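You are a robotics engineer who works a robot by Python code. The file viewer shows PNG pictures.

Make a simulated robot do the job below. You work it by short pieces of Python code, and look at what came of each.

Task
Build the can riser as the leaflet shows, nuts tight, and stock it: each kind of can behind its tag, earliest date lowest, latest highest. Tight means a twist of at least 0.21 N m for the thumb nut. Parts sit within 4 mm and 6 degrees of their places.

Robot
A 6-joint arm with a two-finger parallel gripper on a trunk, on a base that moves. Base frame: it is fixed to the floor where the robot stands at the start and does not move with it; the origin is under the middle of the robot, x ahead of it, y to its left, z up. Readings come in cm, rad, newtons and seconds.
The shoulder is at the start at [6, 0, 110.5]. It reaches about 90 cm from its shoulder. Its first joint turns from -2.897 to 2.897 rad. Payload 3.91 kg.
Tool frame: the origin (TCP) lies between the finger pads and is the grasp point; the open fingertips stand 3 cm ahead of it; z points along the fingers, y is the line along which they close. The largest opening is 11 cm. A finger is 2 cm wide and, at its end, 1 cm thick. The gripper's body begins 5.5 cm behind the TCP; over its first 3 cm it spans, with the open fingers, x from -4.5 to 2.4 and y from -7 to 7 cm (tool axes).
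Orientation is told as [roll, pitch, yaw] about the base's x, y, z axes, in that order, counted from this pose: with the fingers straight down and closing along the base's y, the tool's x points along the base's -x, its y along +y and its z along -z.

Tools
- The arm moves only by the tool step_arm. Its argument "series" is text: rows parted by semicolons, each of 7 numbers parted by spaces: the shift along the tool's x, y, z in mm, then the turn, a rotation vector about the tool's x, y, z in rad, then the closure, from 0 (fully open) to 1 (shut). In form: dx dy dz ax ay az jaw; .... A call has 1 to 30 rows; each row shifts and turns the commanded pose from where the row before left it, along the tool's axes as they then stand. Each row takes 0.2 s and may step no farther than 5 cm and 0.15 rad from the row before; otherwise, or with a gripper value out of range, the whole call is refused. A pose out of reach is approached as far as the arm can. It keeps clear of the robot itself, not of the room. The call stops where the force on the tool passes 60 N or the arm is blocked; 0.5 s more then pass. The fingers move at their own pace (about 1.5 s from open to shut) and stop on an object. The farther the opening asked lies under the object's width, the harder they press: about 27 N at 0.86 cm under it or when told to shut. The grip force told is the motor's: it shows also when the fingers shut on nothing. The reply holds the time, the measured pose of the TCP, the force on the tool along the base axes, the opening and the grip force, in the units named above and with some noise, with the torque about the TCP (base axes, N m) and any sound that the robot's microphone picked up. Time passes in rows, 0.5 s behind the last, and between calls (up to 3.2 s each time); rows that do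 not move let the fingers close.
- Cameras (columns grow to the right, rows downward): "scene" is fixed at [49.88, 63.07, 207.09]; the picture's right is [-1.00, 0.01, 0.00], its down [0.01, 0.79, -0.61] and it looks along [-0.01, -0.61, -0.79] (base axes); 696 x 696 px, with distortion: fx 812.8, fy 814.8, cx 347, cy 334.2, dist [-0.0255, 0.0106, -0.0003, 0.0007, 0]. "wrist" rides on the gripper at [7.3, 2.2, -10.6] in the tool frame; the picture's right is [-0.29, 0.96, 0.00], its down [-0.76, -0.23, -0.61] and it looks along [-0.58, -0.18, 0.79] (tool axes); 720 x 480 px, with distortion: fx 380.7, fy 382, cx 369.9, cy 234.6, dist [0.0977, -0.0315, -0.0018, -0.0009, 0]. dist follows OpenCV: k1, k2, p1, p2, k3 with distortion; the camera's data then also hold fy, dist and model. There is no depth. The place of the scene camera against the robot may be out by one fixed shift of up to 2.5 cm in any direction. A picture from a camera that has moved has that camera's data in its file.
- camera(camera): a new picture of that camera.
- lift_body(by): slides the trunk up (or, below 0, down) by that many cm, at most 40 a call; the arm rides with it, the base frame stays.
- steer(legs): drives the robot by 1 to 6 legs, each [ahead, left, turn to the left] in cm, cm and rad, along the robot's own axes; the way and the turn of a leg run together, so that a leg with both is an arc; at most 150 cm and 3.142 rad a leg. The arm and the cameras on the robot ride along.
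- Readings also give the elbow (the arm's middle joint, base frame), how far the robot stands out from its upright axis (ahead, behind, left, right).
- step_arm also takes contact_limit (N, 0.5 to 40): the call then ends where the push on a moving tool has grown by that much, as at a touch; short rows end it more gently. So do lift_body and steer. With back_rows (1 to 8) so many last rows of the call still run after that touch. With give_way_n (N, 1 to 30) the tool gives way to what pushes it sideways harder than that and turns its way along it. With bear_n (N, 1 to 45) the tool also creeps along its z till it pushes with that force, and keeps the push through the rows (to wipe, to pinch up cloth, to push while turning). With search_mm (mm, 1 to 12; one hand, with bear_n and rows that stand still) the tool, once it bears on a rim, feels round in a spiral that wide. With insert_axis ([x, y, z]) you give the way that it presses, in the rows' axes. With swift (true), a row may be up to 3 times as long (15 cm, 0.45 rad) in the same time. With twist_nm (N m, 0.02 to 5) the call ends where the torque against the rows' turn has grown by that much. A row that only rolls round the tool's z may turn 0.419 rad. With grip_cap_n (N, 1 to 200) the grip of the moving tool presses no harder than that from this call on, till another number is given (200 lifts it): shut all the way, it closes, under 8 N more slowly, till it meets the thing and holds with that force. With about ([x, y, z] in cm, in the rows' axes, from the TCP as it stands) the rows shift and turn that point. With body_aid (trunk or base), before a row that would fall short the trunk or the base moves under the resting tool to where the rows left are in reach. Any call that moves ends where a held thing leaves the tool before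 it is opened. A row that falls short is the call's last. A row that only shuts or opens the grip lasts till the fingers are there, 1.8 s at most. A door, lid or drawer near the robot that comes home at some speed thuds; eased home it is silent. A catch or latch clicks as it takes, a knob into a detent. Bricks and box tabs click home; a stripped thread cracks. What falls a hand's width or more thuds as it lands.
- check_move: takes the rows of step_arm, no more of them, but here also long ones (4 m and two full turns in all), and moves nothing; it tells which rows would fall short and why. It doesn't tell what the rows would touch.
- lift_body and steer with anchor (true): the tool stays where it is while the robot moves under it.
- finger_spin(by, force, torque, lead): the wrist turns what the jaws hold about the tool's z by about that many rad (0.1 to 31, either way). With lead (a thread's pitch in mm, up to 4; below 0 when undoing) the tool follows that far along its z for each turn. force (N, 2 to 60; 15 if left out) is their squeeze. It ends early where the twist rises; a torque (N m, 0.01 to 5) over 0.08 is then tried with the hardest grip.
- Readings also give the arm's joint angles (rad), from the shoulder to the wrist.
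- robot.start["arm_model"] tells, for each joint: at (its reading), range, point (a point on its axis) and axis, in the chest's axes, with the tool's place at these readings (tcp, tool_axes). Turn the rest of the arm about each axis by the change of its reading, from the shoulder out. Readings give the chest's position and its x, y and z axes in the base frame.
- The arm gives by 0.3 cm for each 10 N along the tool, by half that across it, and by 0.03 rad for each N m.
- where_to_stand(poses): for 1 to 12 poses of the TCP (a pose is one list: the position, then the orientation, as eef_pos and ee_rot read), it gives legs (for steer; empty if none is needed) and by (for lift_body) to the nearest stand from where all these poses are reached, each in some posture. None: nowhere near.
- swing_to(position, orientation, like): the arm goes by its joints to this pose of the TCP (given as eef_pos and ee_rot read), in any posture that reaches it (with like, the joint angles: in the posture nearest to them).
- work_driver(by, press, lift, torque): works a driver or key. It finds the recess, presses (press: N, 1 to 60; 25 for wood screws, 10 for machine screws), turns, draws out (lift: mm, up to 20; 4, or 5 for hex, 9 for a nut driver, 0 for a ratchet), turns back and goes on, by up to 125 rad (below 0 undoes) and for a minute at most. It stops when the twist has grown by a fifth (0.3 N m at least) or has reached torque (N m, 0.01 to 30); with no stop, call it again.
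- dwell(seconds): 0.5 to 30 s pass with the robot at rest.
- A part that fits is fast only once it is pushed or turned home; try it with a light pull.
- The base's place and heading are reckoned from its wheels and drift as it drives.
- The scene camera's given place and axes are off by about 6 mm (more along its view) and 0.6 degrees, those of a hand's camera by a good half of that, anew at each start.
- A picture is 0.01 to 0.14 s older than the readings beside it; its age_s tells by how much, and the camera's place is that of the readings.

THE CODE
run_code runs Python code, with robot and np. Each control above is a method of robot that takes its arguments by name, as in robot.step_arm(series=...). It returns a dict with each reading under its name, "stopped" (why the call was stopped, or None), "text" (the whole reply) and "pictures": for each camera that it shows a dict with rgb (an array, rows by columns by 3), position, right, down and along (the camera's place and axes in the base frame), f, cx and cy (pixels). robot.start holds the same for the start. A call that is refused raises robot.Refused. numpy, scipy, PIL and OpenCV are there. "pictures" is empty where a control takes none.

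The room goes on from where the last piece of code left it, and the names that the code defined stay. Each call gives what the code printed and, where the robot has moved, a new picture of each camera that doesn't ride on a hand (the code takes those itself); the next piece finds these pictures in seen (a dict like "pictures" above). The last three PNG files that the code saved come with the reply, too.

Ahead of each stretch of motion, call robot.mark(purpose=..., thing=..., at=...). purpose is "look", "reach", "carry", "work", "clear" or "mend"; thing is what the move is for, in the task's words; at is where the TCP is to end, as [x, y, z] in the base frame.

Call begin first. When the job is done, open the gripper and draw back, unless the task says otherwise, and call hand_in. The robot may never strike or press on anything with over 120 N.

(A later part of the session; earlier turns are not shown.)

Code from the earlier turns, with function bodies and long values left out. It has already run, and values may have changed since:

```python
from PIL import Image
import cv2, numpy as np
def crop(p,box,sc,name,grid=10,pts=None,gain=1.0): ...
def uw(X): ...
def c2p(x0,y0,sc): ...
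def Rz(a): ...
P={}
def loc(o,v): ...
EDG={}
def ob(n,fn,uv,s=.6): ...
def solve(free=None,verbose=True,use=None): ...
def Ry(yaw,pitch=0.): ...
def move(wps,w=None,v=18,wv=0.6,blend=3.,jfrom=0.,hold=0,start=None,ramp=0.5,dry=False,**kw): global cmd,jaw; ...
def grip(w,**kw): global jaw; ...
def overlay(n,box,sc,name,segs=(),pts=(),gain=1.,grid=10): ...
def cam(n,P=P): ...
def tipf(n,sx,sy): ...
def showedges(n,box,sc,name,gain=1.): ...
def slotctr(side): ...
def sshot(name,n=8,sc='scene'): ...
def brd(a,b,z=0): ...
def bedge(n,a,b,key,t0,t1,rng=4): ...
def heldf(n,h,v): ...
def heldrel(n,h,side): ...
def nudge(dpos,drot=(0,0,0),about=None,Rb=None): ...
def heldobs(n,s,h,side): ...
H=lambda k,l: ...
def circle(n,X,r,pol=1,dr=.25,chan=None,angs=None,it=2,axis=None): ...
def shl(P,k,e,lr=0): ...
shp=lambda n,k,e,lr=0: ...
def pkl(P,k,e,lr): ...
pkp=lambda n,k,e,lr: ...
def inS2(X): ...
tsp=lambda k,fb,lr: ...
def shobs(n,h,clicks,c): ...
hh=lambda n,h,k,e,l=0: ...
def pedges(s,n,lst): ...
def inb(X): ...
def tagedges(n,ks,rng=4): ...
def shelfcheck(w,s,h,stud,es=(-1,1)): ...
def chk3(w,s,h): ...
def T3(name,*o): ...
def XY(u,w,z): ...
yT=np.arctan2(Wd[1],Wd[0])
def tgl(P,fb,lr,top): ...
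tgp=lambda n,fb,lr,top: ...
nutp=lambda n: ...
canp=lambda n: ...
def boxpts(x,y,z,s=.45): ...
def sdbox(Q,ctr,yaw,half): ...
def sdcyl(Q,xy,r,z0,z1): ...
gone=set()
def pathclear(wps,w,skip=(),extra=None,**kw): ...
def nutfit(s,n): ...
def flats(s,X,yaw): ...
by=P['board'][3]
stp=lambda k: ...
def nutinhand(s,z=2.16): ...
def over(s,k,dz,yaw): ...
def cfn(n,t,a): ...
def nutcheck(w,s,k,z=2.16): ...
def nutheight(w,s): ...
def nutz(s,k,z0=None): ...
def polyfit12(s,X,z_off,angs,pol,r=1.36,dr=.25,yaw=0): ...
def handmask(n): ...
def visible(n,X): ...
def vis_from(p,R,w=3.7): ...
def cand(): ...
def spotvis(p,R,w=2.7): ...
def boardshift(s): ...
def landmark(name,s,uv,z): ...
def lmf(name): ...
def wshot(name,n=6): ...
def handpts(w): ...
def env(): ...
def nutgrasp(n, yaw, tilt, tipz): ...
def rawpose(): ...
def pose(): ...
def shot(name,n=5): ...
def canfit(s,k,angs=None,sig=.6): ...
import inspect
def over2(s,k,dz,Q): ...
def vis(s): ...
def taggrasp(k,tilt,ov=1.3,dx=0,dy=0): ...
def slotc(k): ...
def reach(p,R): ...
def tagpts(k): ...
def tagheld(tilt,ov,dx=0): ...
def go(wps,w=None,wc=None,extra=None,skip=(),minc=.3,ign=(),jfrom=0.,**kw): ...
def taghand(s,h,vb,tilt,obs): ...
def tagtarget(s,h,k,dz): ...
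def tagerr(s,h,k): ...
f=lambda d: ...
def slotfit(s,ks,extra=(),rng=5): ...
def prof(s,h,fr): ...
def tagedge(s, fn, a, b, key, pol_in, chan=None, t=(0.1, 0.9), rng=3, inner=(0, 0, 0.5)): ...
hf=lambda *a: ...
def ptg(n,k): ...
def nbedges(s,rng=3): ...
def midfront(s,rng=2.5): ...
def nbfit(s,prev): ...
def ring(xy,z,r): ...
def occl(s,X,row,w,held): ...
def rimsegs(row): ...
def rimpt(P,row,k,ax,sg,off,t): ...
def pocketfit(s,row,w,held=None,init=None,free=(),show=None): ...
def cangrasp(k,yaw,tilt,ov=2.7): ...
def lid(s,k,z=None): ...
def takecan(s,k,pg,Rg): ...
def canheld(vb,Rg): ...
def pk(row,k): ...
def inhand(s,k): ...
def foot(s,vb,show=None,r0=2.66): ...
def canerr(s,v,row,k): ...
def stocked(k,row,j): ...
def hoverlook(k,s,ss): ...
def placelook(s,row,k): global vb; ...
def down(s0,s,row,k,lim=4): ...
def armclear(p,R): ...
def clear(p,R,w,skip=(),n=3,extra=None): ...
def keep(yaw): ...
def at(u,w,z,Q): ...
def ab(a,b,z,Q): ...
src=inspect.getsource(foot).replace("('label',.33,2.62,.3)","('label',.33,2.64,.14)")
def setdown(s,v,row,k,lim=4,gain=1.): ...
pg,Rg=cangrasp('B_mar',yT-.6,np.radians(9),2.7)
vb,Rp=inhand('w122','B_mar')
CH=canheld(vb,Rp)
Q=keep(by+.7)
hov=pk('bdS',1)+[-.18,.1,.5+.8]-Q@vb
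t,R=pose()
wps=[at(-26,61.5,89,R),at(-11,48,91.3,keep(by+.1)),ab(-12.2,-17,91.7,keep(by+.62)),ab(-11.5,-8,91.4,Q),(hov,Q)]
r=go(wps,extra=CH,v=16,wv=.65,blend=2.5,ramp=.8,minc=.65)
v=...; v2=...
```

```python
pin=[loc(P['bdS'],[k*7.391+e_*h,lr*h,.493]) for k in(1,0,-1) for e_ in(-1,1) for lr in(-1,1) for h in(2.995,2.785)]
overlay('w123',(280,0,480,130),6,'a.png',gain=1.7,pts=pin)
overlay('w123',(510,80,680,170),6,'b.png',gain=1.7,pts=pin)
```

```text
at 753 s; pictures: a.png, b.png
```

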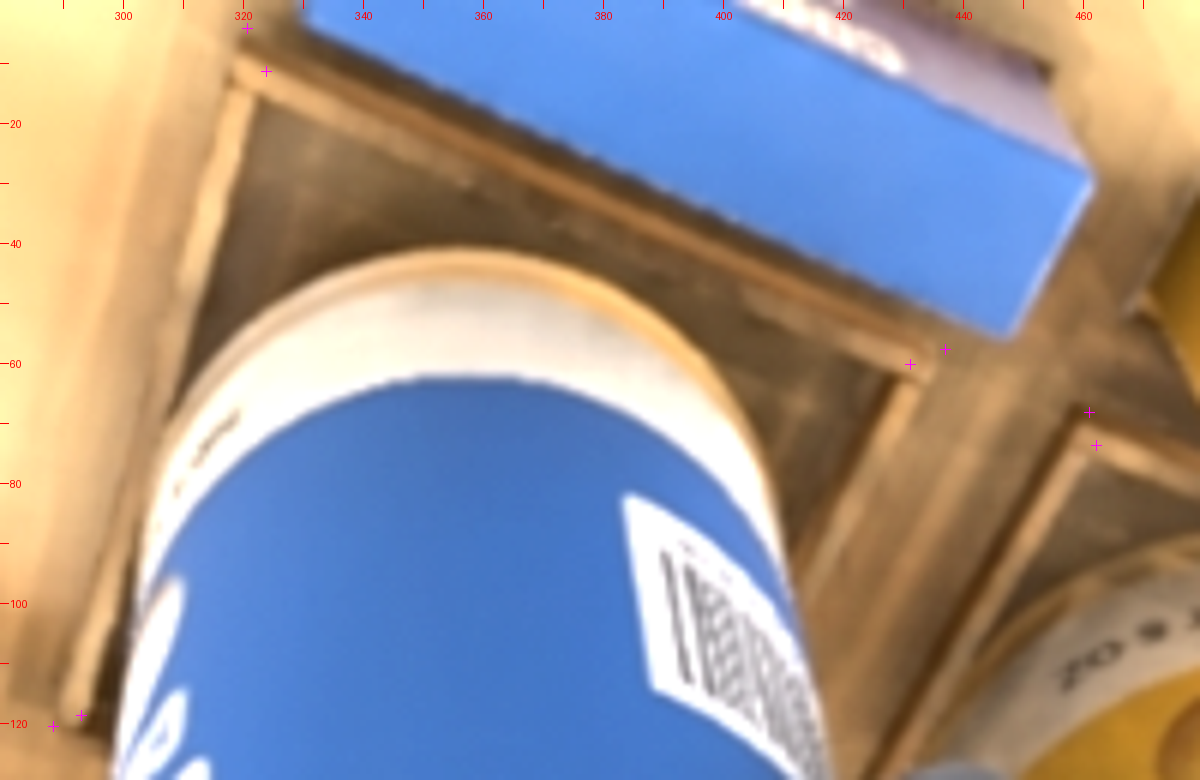

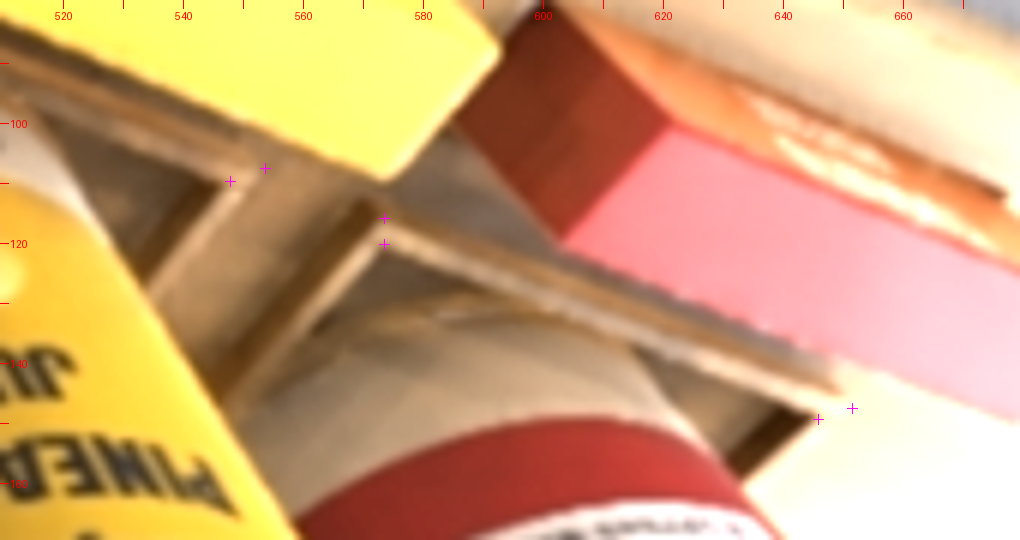

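```python
s='w123'
for k in [k for k in EDG if k[0]==s]: EDG.pop(k)
A=c2p(280,0,6);B=c2p(510,80,6)
cp=lambda k,e_,lr,h:(lambda P:loc(P['bdS'],[k*7.391+e_*h,lr*h,.493]))
for a,uv in (((1,1,-1,2.785),A(256,96)),((1,-1,-1,2.785),A(899,381)),((1,1,-1,2.995),A(235,53)),((1,-1,-1,2.995),A(933,366)),((1,1,1,2.995),A(57,722)),
             ((0,1,-1,2.785),A(1089,453)),((0,-1,-1,2.785),B(225,190)),((-1,1,-1,2.785),B(383,249)),((-1,-1,-1,2.785),B(813,420))):
    ob(s,cp(*a),uv,.7)
solve(free=['n_w123'],use=[s])
vb=(v+v2+vb)/3;print(canerr(s,vb,'bdS',1))
setdown(s,vb,'bdS',1)
wshot('w124');P['n_w124'][:]=P['n_w123'];print(canerr('w124',vb,'bdS',1))
overlay('w124',(280,0,480,140),5,'a.png',gain=1.7,pts=pin)
```

```text
n_w123 [0.0996, -0.0261, -0.0248, -0.001, -0.0001, -0.0018] +- [0.028 0.024 0.048 0.002 0.002 0.001]
{'w123': 0.95}
[-0.101 -0.1    1.336]
t 754.6 pos [35.94, -19.44, 96.88] rot [0.004, -0.16, 0.144] F [0.5, 0.4, -1.0] T [-0.01, -0.01, -0.02] w 5.22 g 26.7 stop stopped in row 8: the force on the tool changed by as much as was asked; the commanded pose now lies on the row's line, as far along as the tool got
  err [-0.21 -0.03  0.16] [-0.    -0.     0.002] q [-0.222, 0.339, 0.0, 2.154, 0.195, 0.529, -0.794] trunk [-54.5, 4.5]
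   ["joints allow a turn about the tool's z of: [3.84, -2.094]", "stopped in row 8: the force on the tool changed by as much as was asked; the commanded pose now lies on the row's line, as far along as the tool got"]
[-0.165 -0.092 -0.094]
at 755 s; pictures: scene, a.png
```

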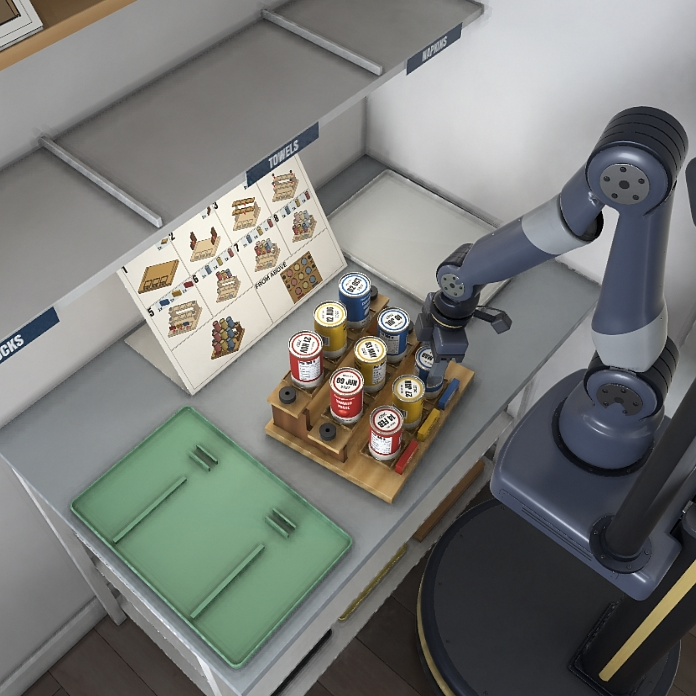

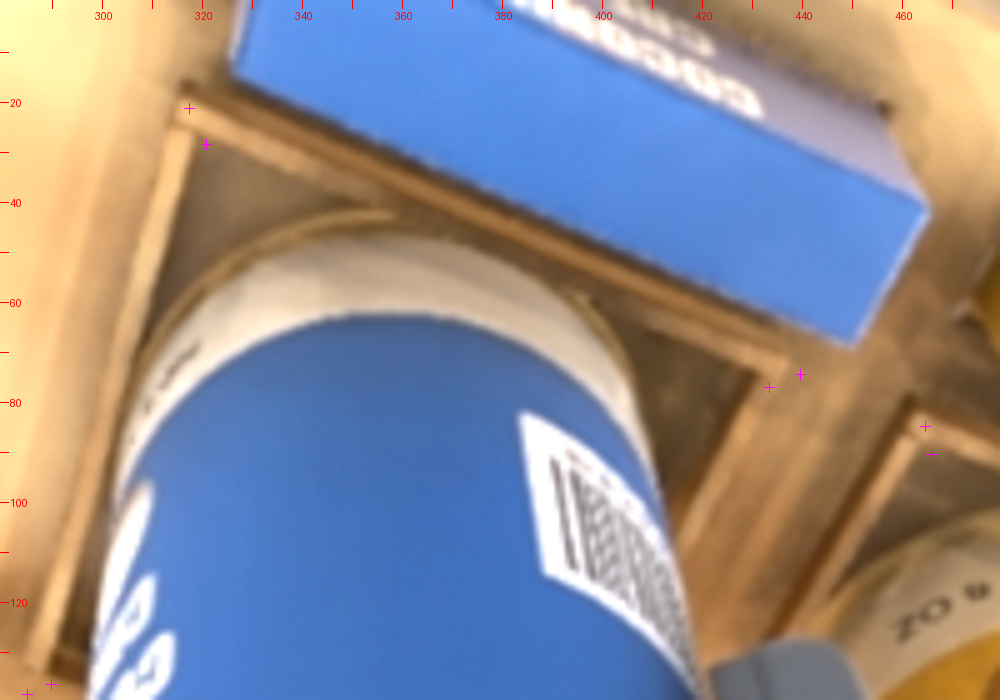

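```python
stocked('B_mar','bdS',1)
t,R=pose();end=t+Rz(by)@[-3,-11,14]
robot.mark(purpose='clear',thing='blue can, 30 MAR',at=[round(float(x),1) for x in end])
grip(6.8)
t,R=pose()
wps=[(t+[0,0,5.5]+Rz(by)@[-.2,0,0],R),(end,Ry(by+.8,-.3))]
r=go(wps,w=11,jfrom=.5,v=14,wv=.6,blend=2.,ramp=.7,minc=.8,ign=[('tip','p_B_mar'),('finger','p_B_mar')])
wshot('w125');sshot('s77')
crop(cam('w125'),(0,0,720,480),2,'a.png',grid=0)
crop(cam('s77'),(250,255,490,515),4,'b.png',grid=0,gain=1.1)
```

```text
t 755.1 pos [35.92, -19.25, 97.03] rot [0.004, -0.16, 0.144] F [0.3, -0.1, -0.1] T [0.02, 0.02, 0.01] w 6.78 g 0.0 stop None
11 rows [(0.33, ('tip', 'p_B_mar'), 1), (0.72, ('finger', 'p_B_mar'), 0), (1.3, ('tip', 'p_Y_jan'), 0), (1.7, ('tip', 'low'), 0), (2.25, ('tip', 'p_B_x'), 1)]
t 757.7 pos [27.68, -27.34, 110.84] rot [0.0, -0.298, 0.247] F [1.0, 0.6, -0.3] T [-0.01, -0.03, -0.01] w 10.97 g 0.2 stop None
  err [ 0.09 -0.14 -0.04] [-0.001  0.002  0.002] q [0.312, -0.03, 0.0, 2.016, 0.323, 1.089, -1.412] trunk [-54.5, 4.5]
   ["joints allow a turn about the tool's z of: [4.363, -1.571]"]
at 758 s; pictures: scene, a.png, b.png
```

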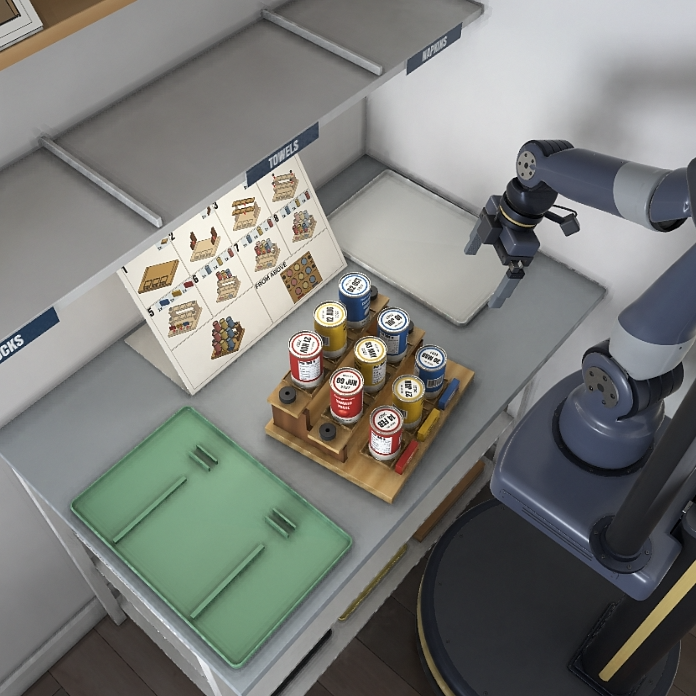

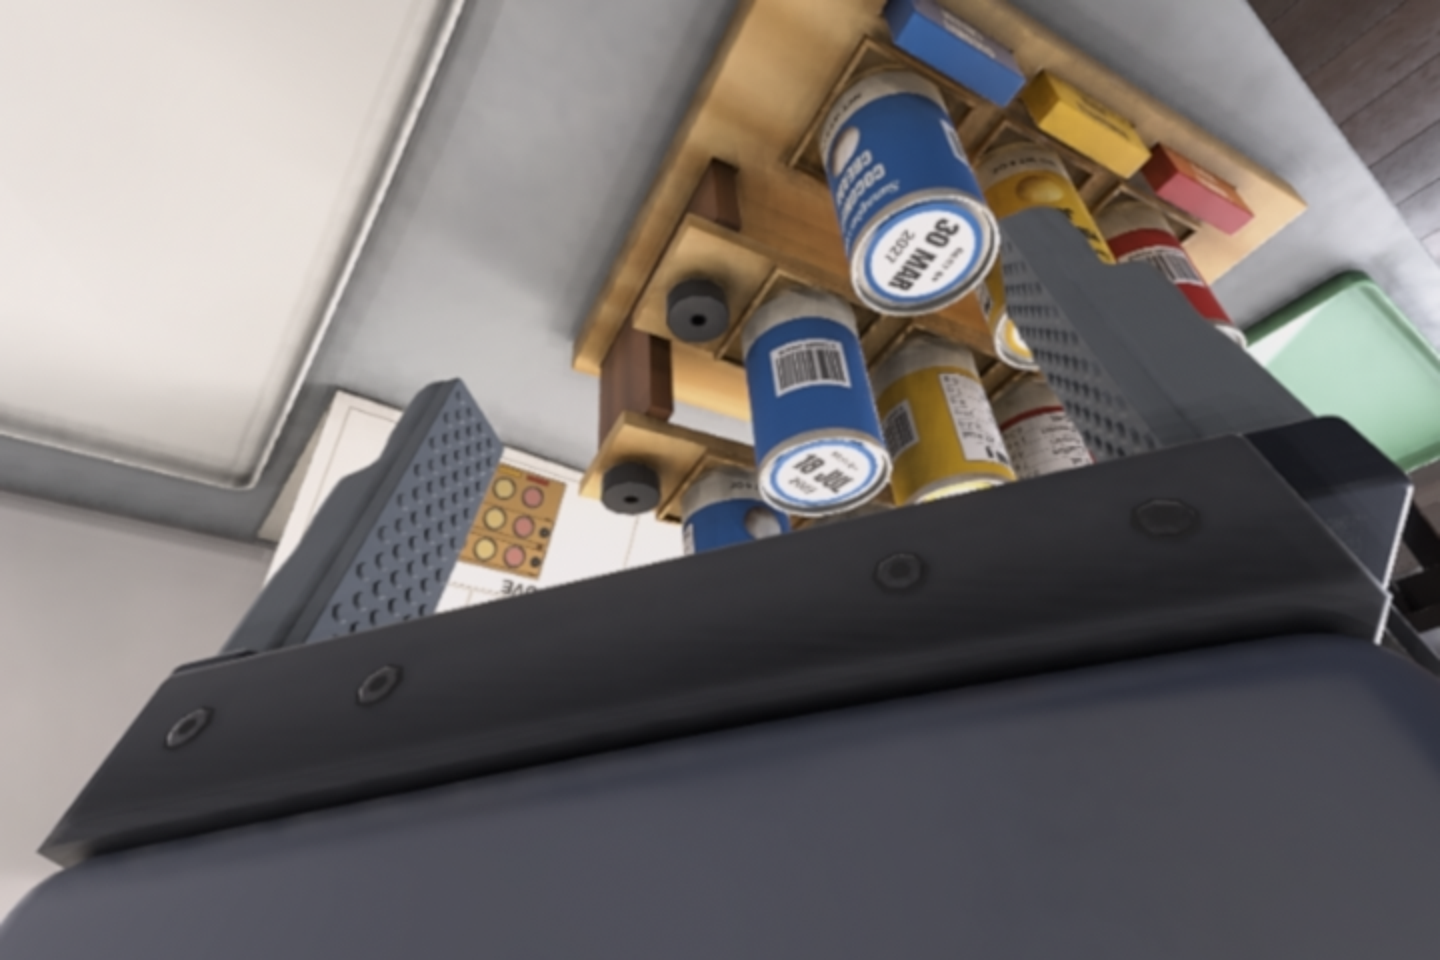

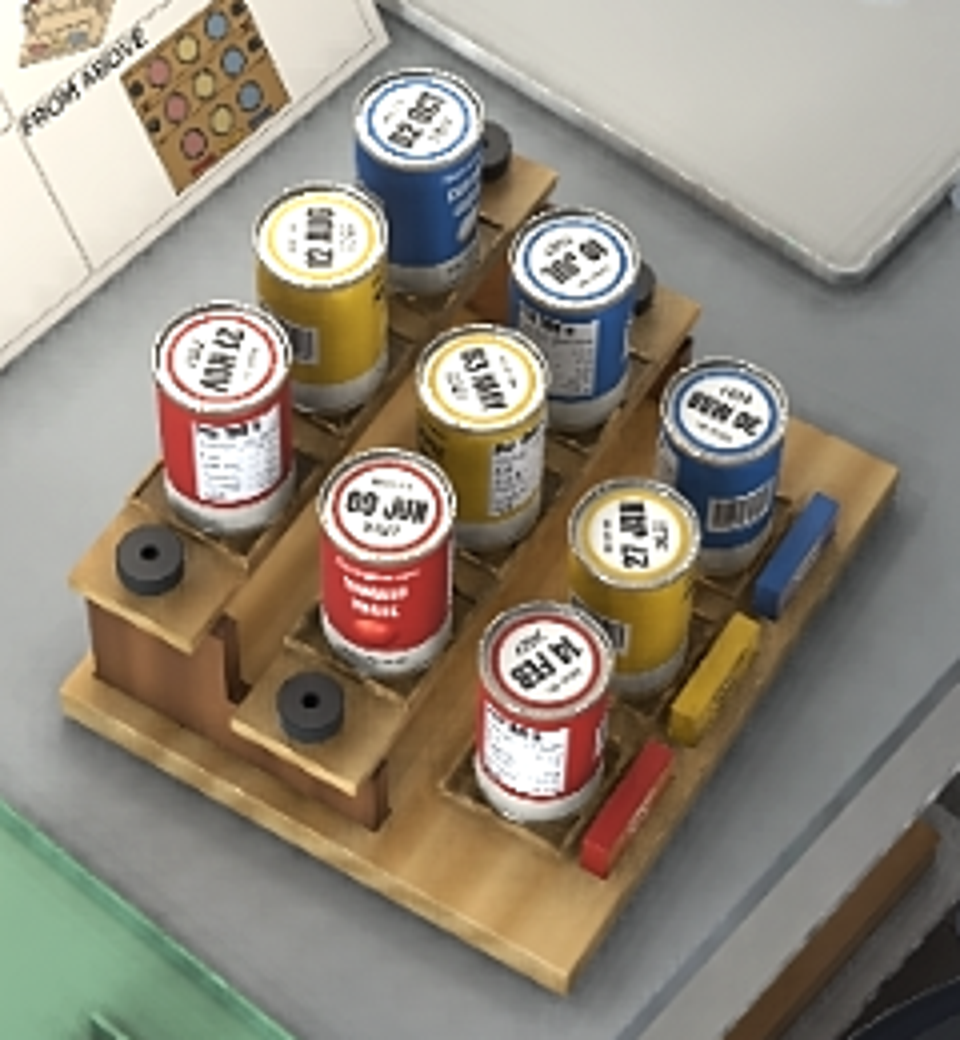

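```python
s='s77'
for k,row,j in (('R_nov','hiS',-1),('Y_aug','hiS',0),('B_oct','hiS',1),('R_jun','loS',-1),('Y_may','loS',0),('B_x','loS',1),('R_feb','bdS',-1),('Y_jan','bdS',0),('B_mar','bdS',1)):
    X0=pk(row,j)+[0,0,8.38];X,r_,e=lid(s,k,X0);print(k,(Rz(by).T@(X-X0))[:2].round(2),round(r_,2),round(e,3))
print('tray side',np.array(seen['scene']['rgb']).shape)
a=np.array(robot.start['pictures']['scene']['rgb']);b=cam(s)['rgb']
Image.fromarray(np.concatenate([a,b],1).astype(np.uint8)).save('a.png')
```

```text
R_nov [ 0.03 -0.23] 1.88 0.015
Y_aug [ 0.06 -0.07] 1.86 0.02
B_oct [ 0.07 -0.15] 1.88 0.028
R_jun [ 0.09 -0.21] 1.89 0.014
Y_may [ 0.16 -0.21] 1.86 0.02
B_x [ 0.09 -0.24] 1.87 0.025
R_feb [-0.02 -0.2 ] 1.87 0.014
Y_jan [ 0.   -0.02] 1.87 0.032
B_mar [-0.1  -0.12] 1.88 0.014
tray side (696, 696, 3)
at 758 s; pictures: a.png
```

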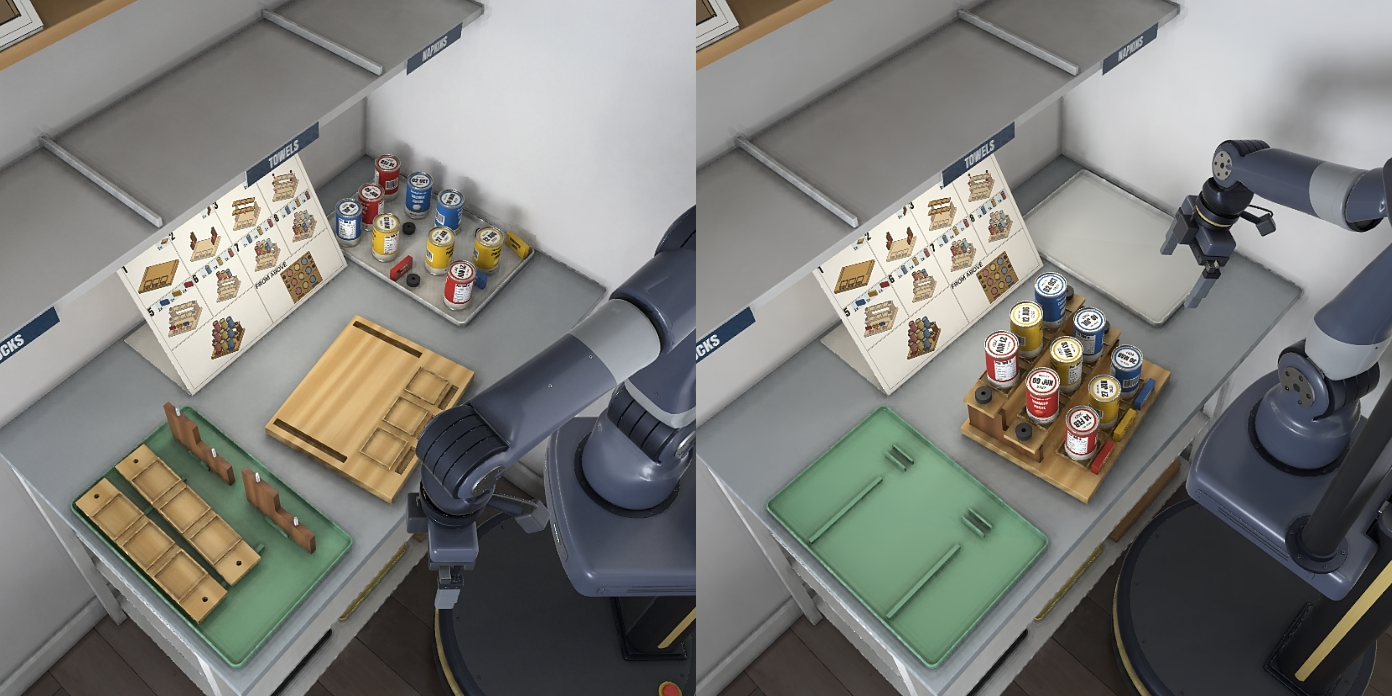

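Request:
hand_in()

```text
Handed in.
```

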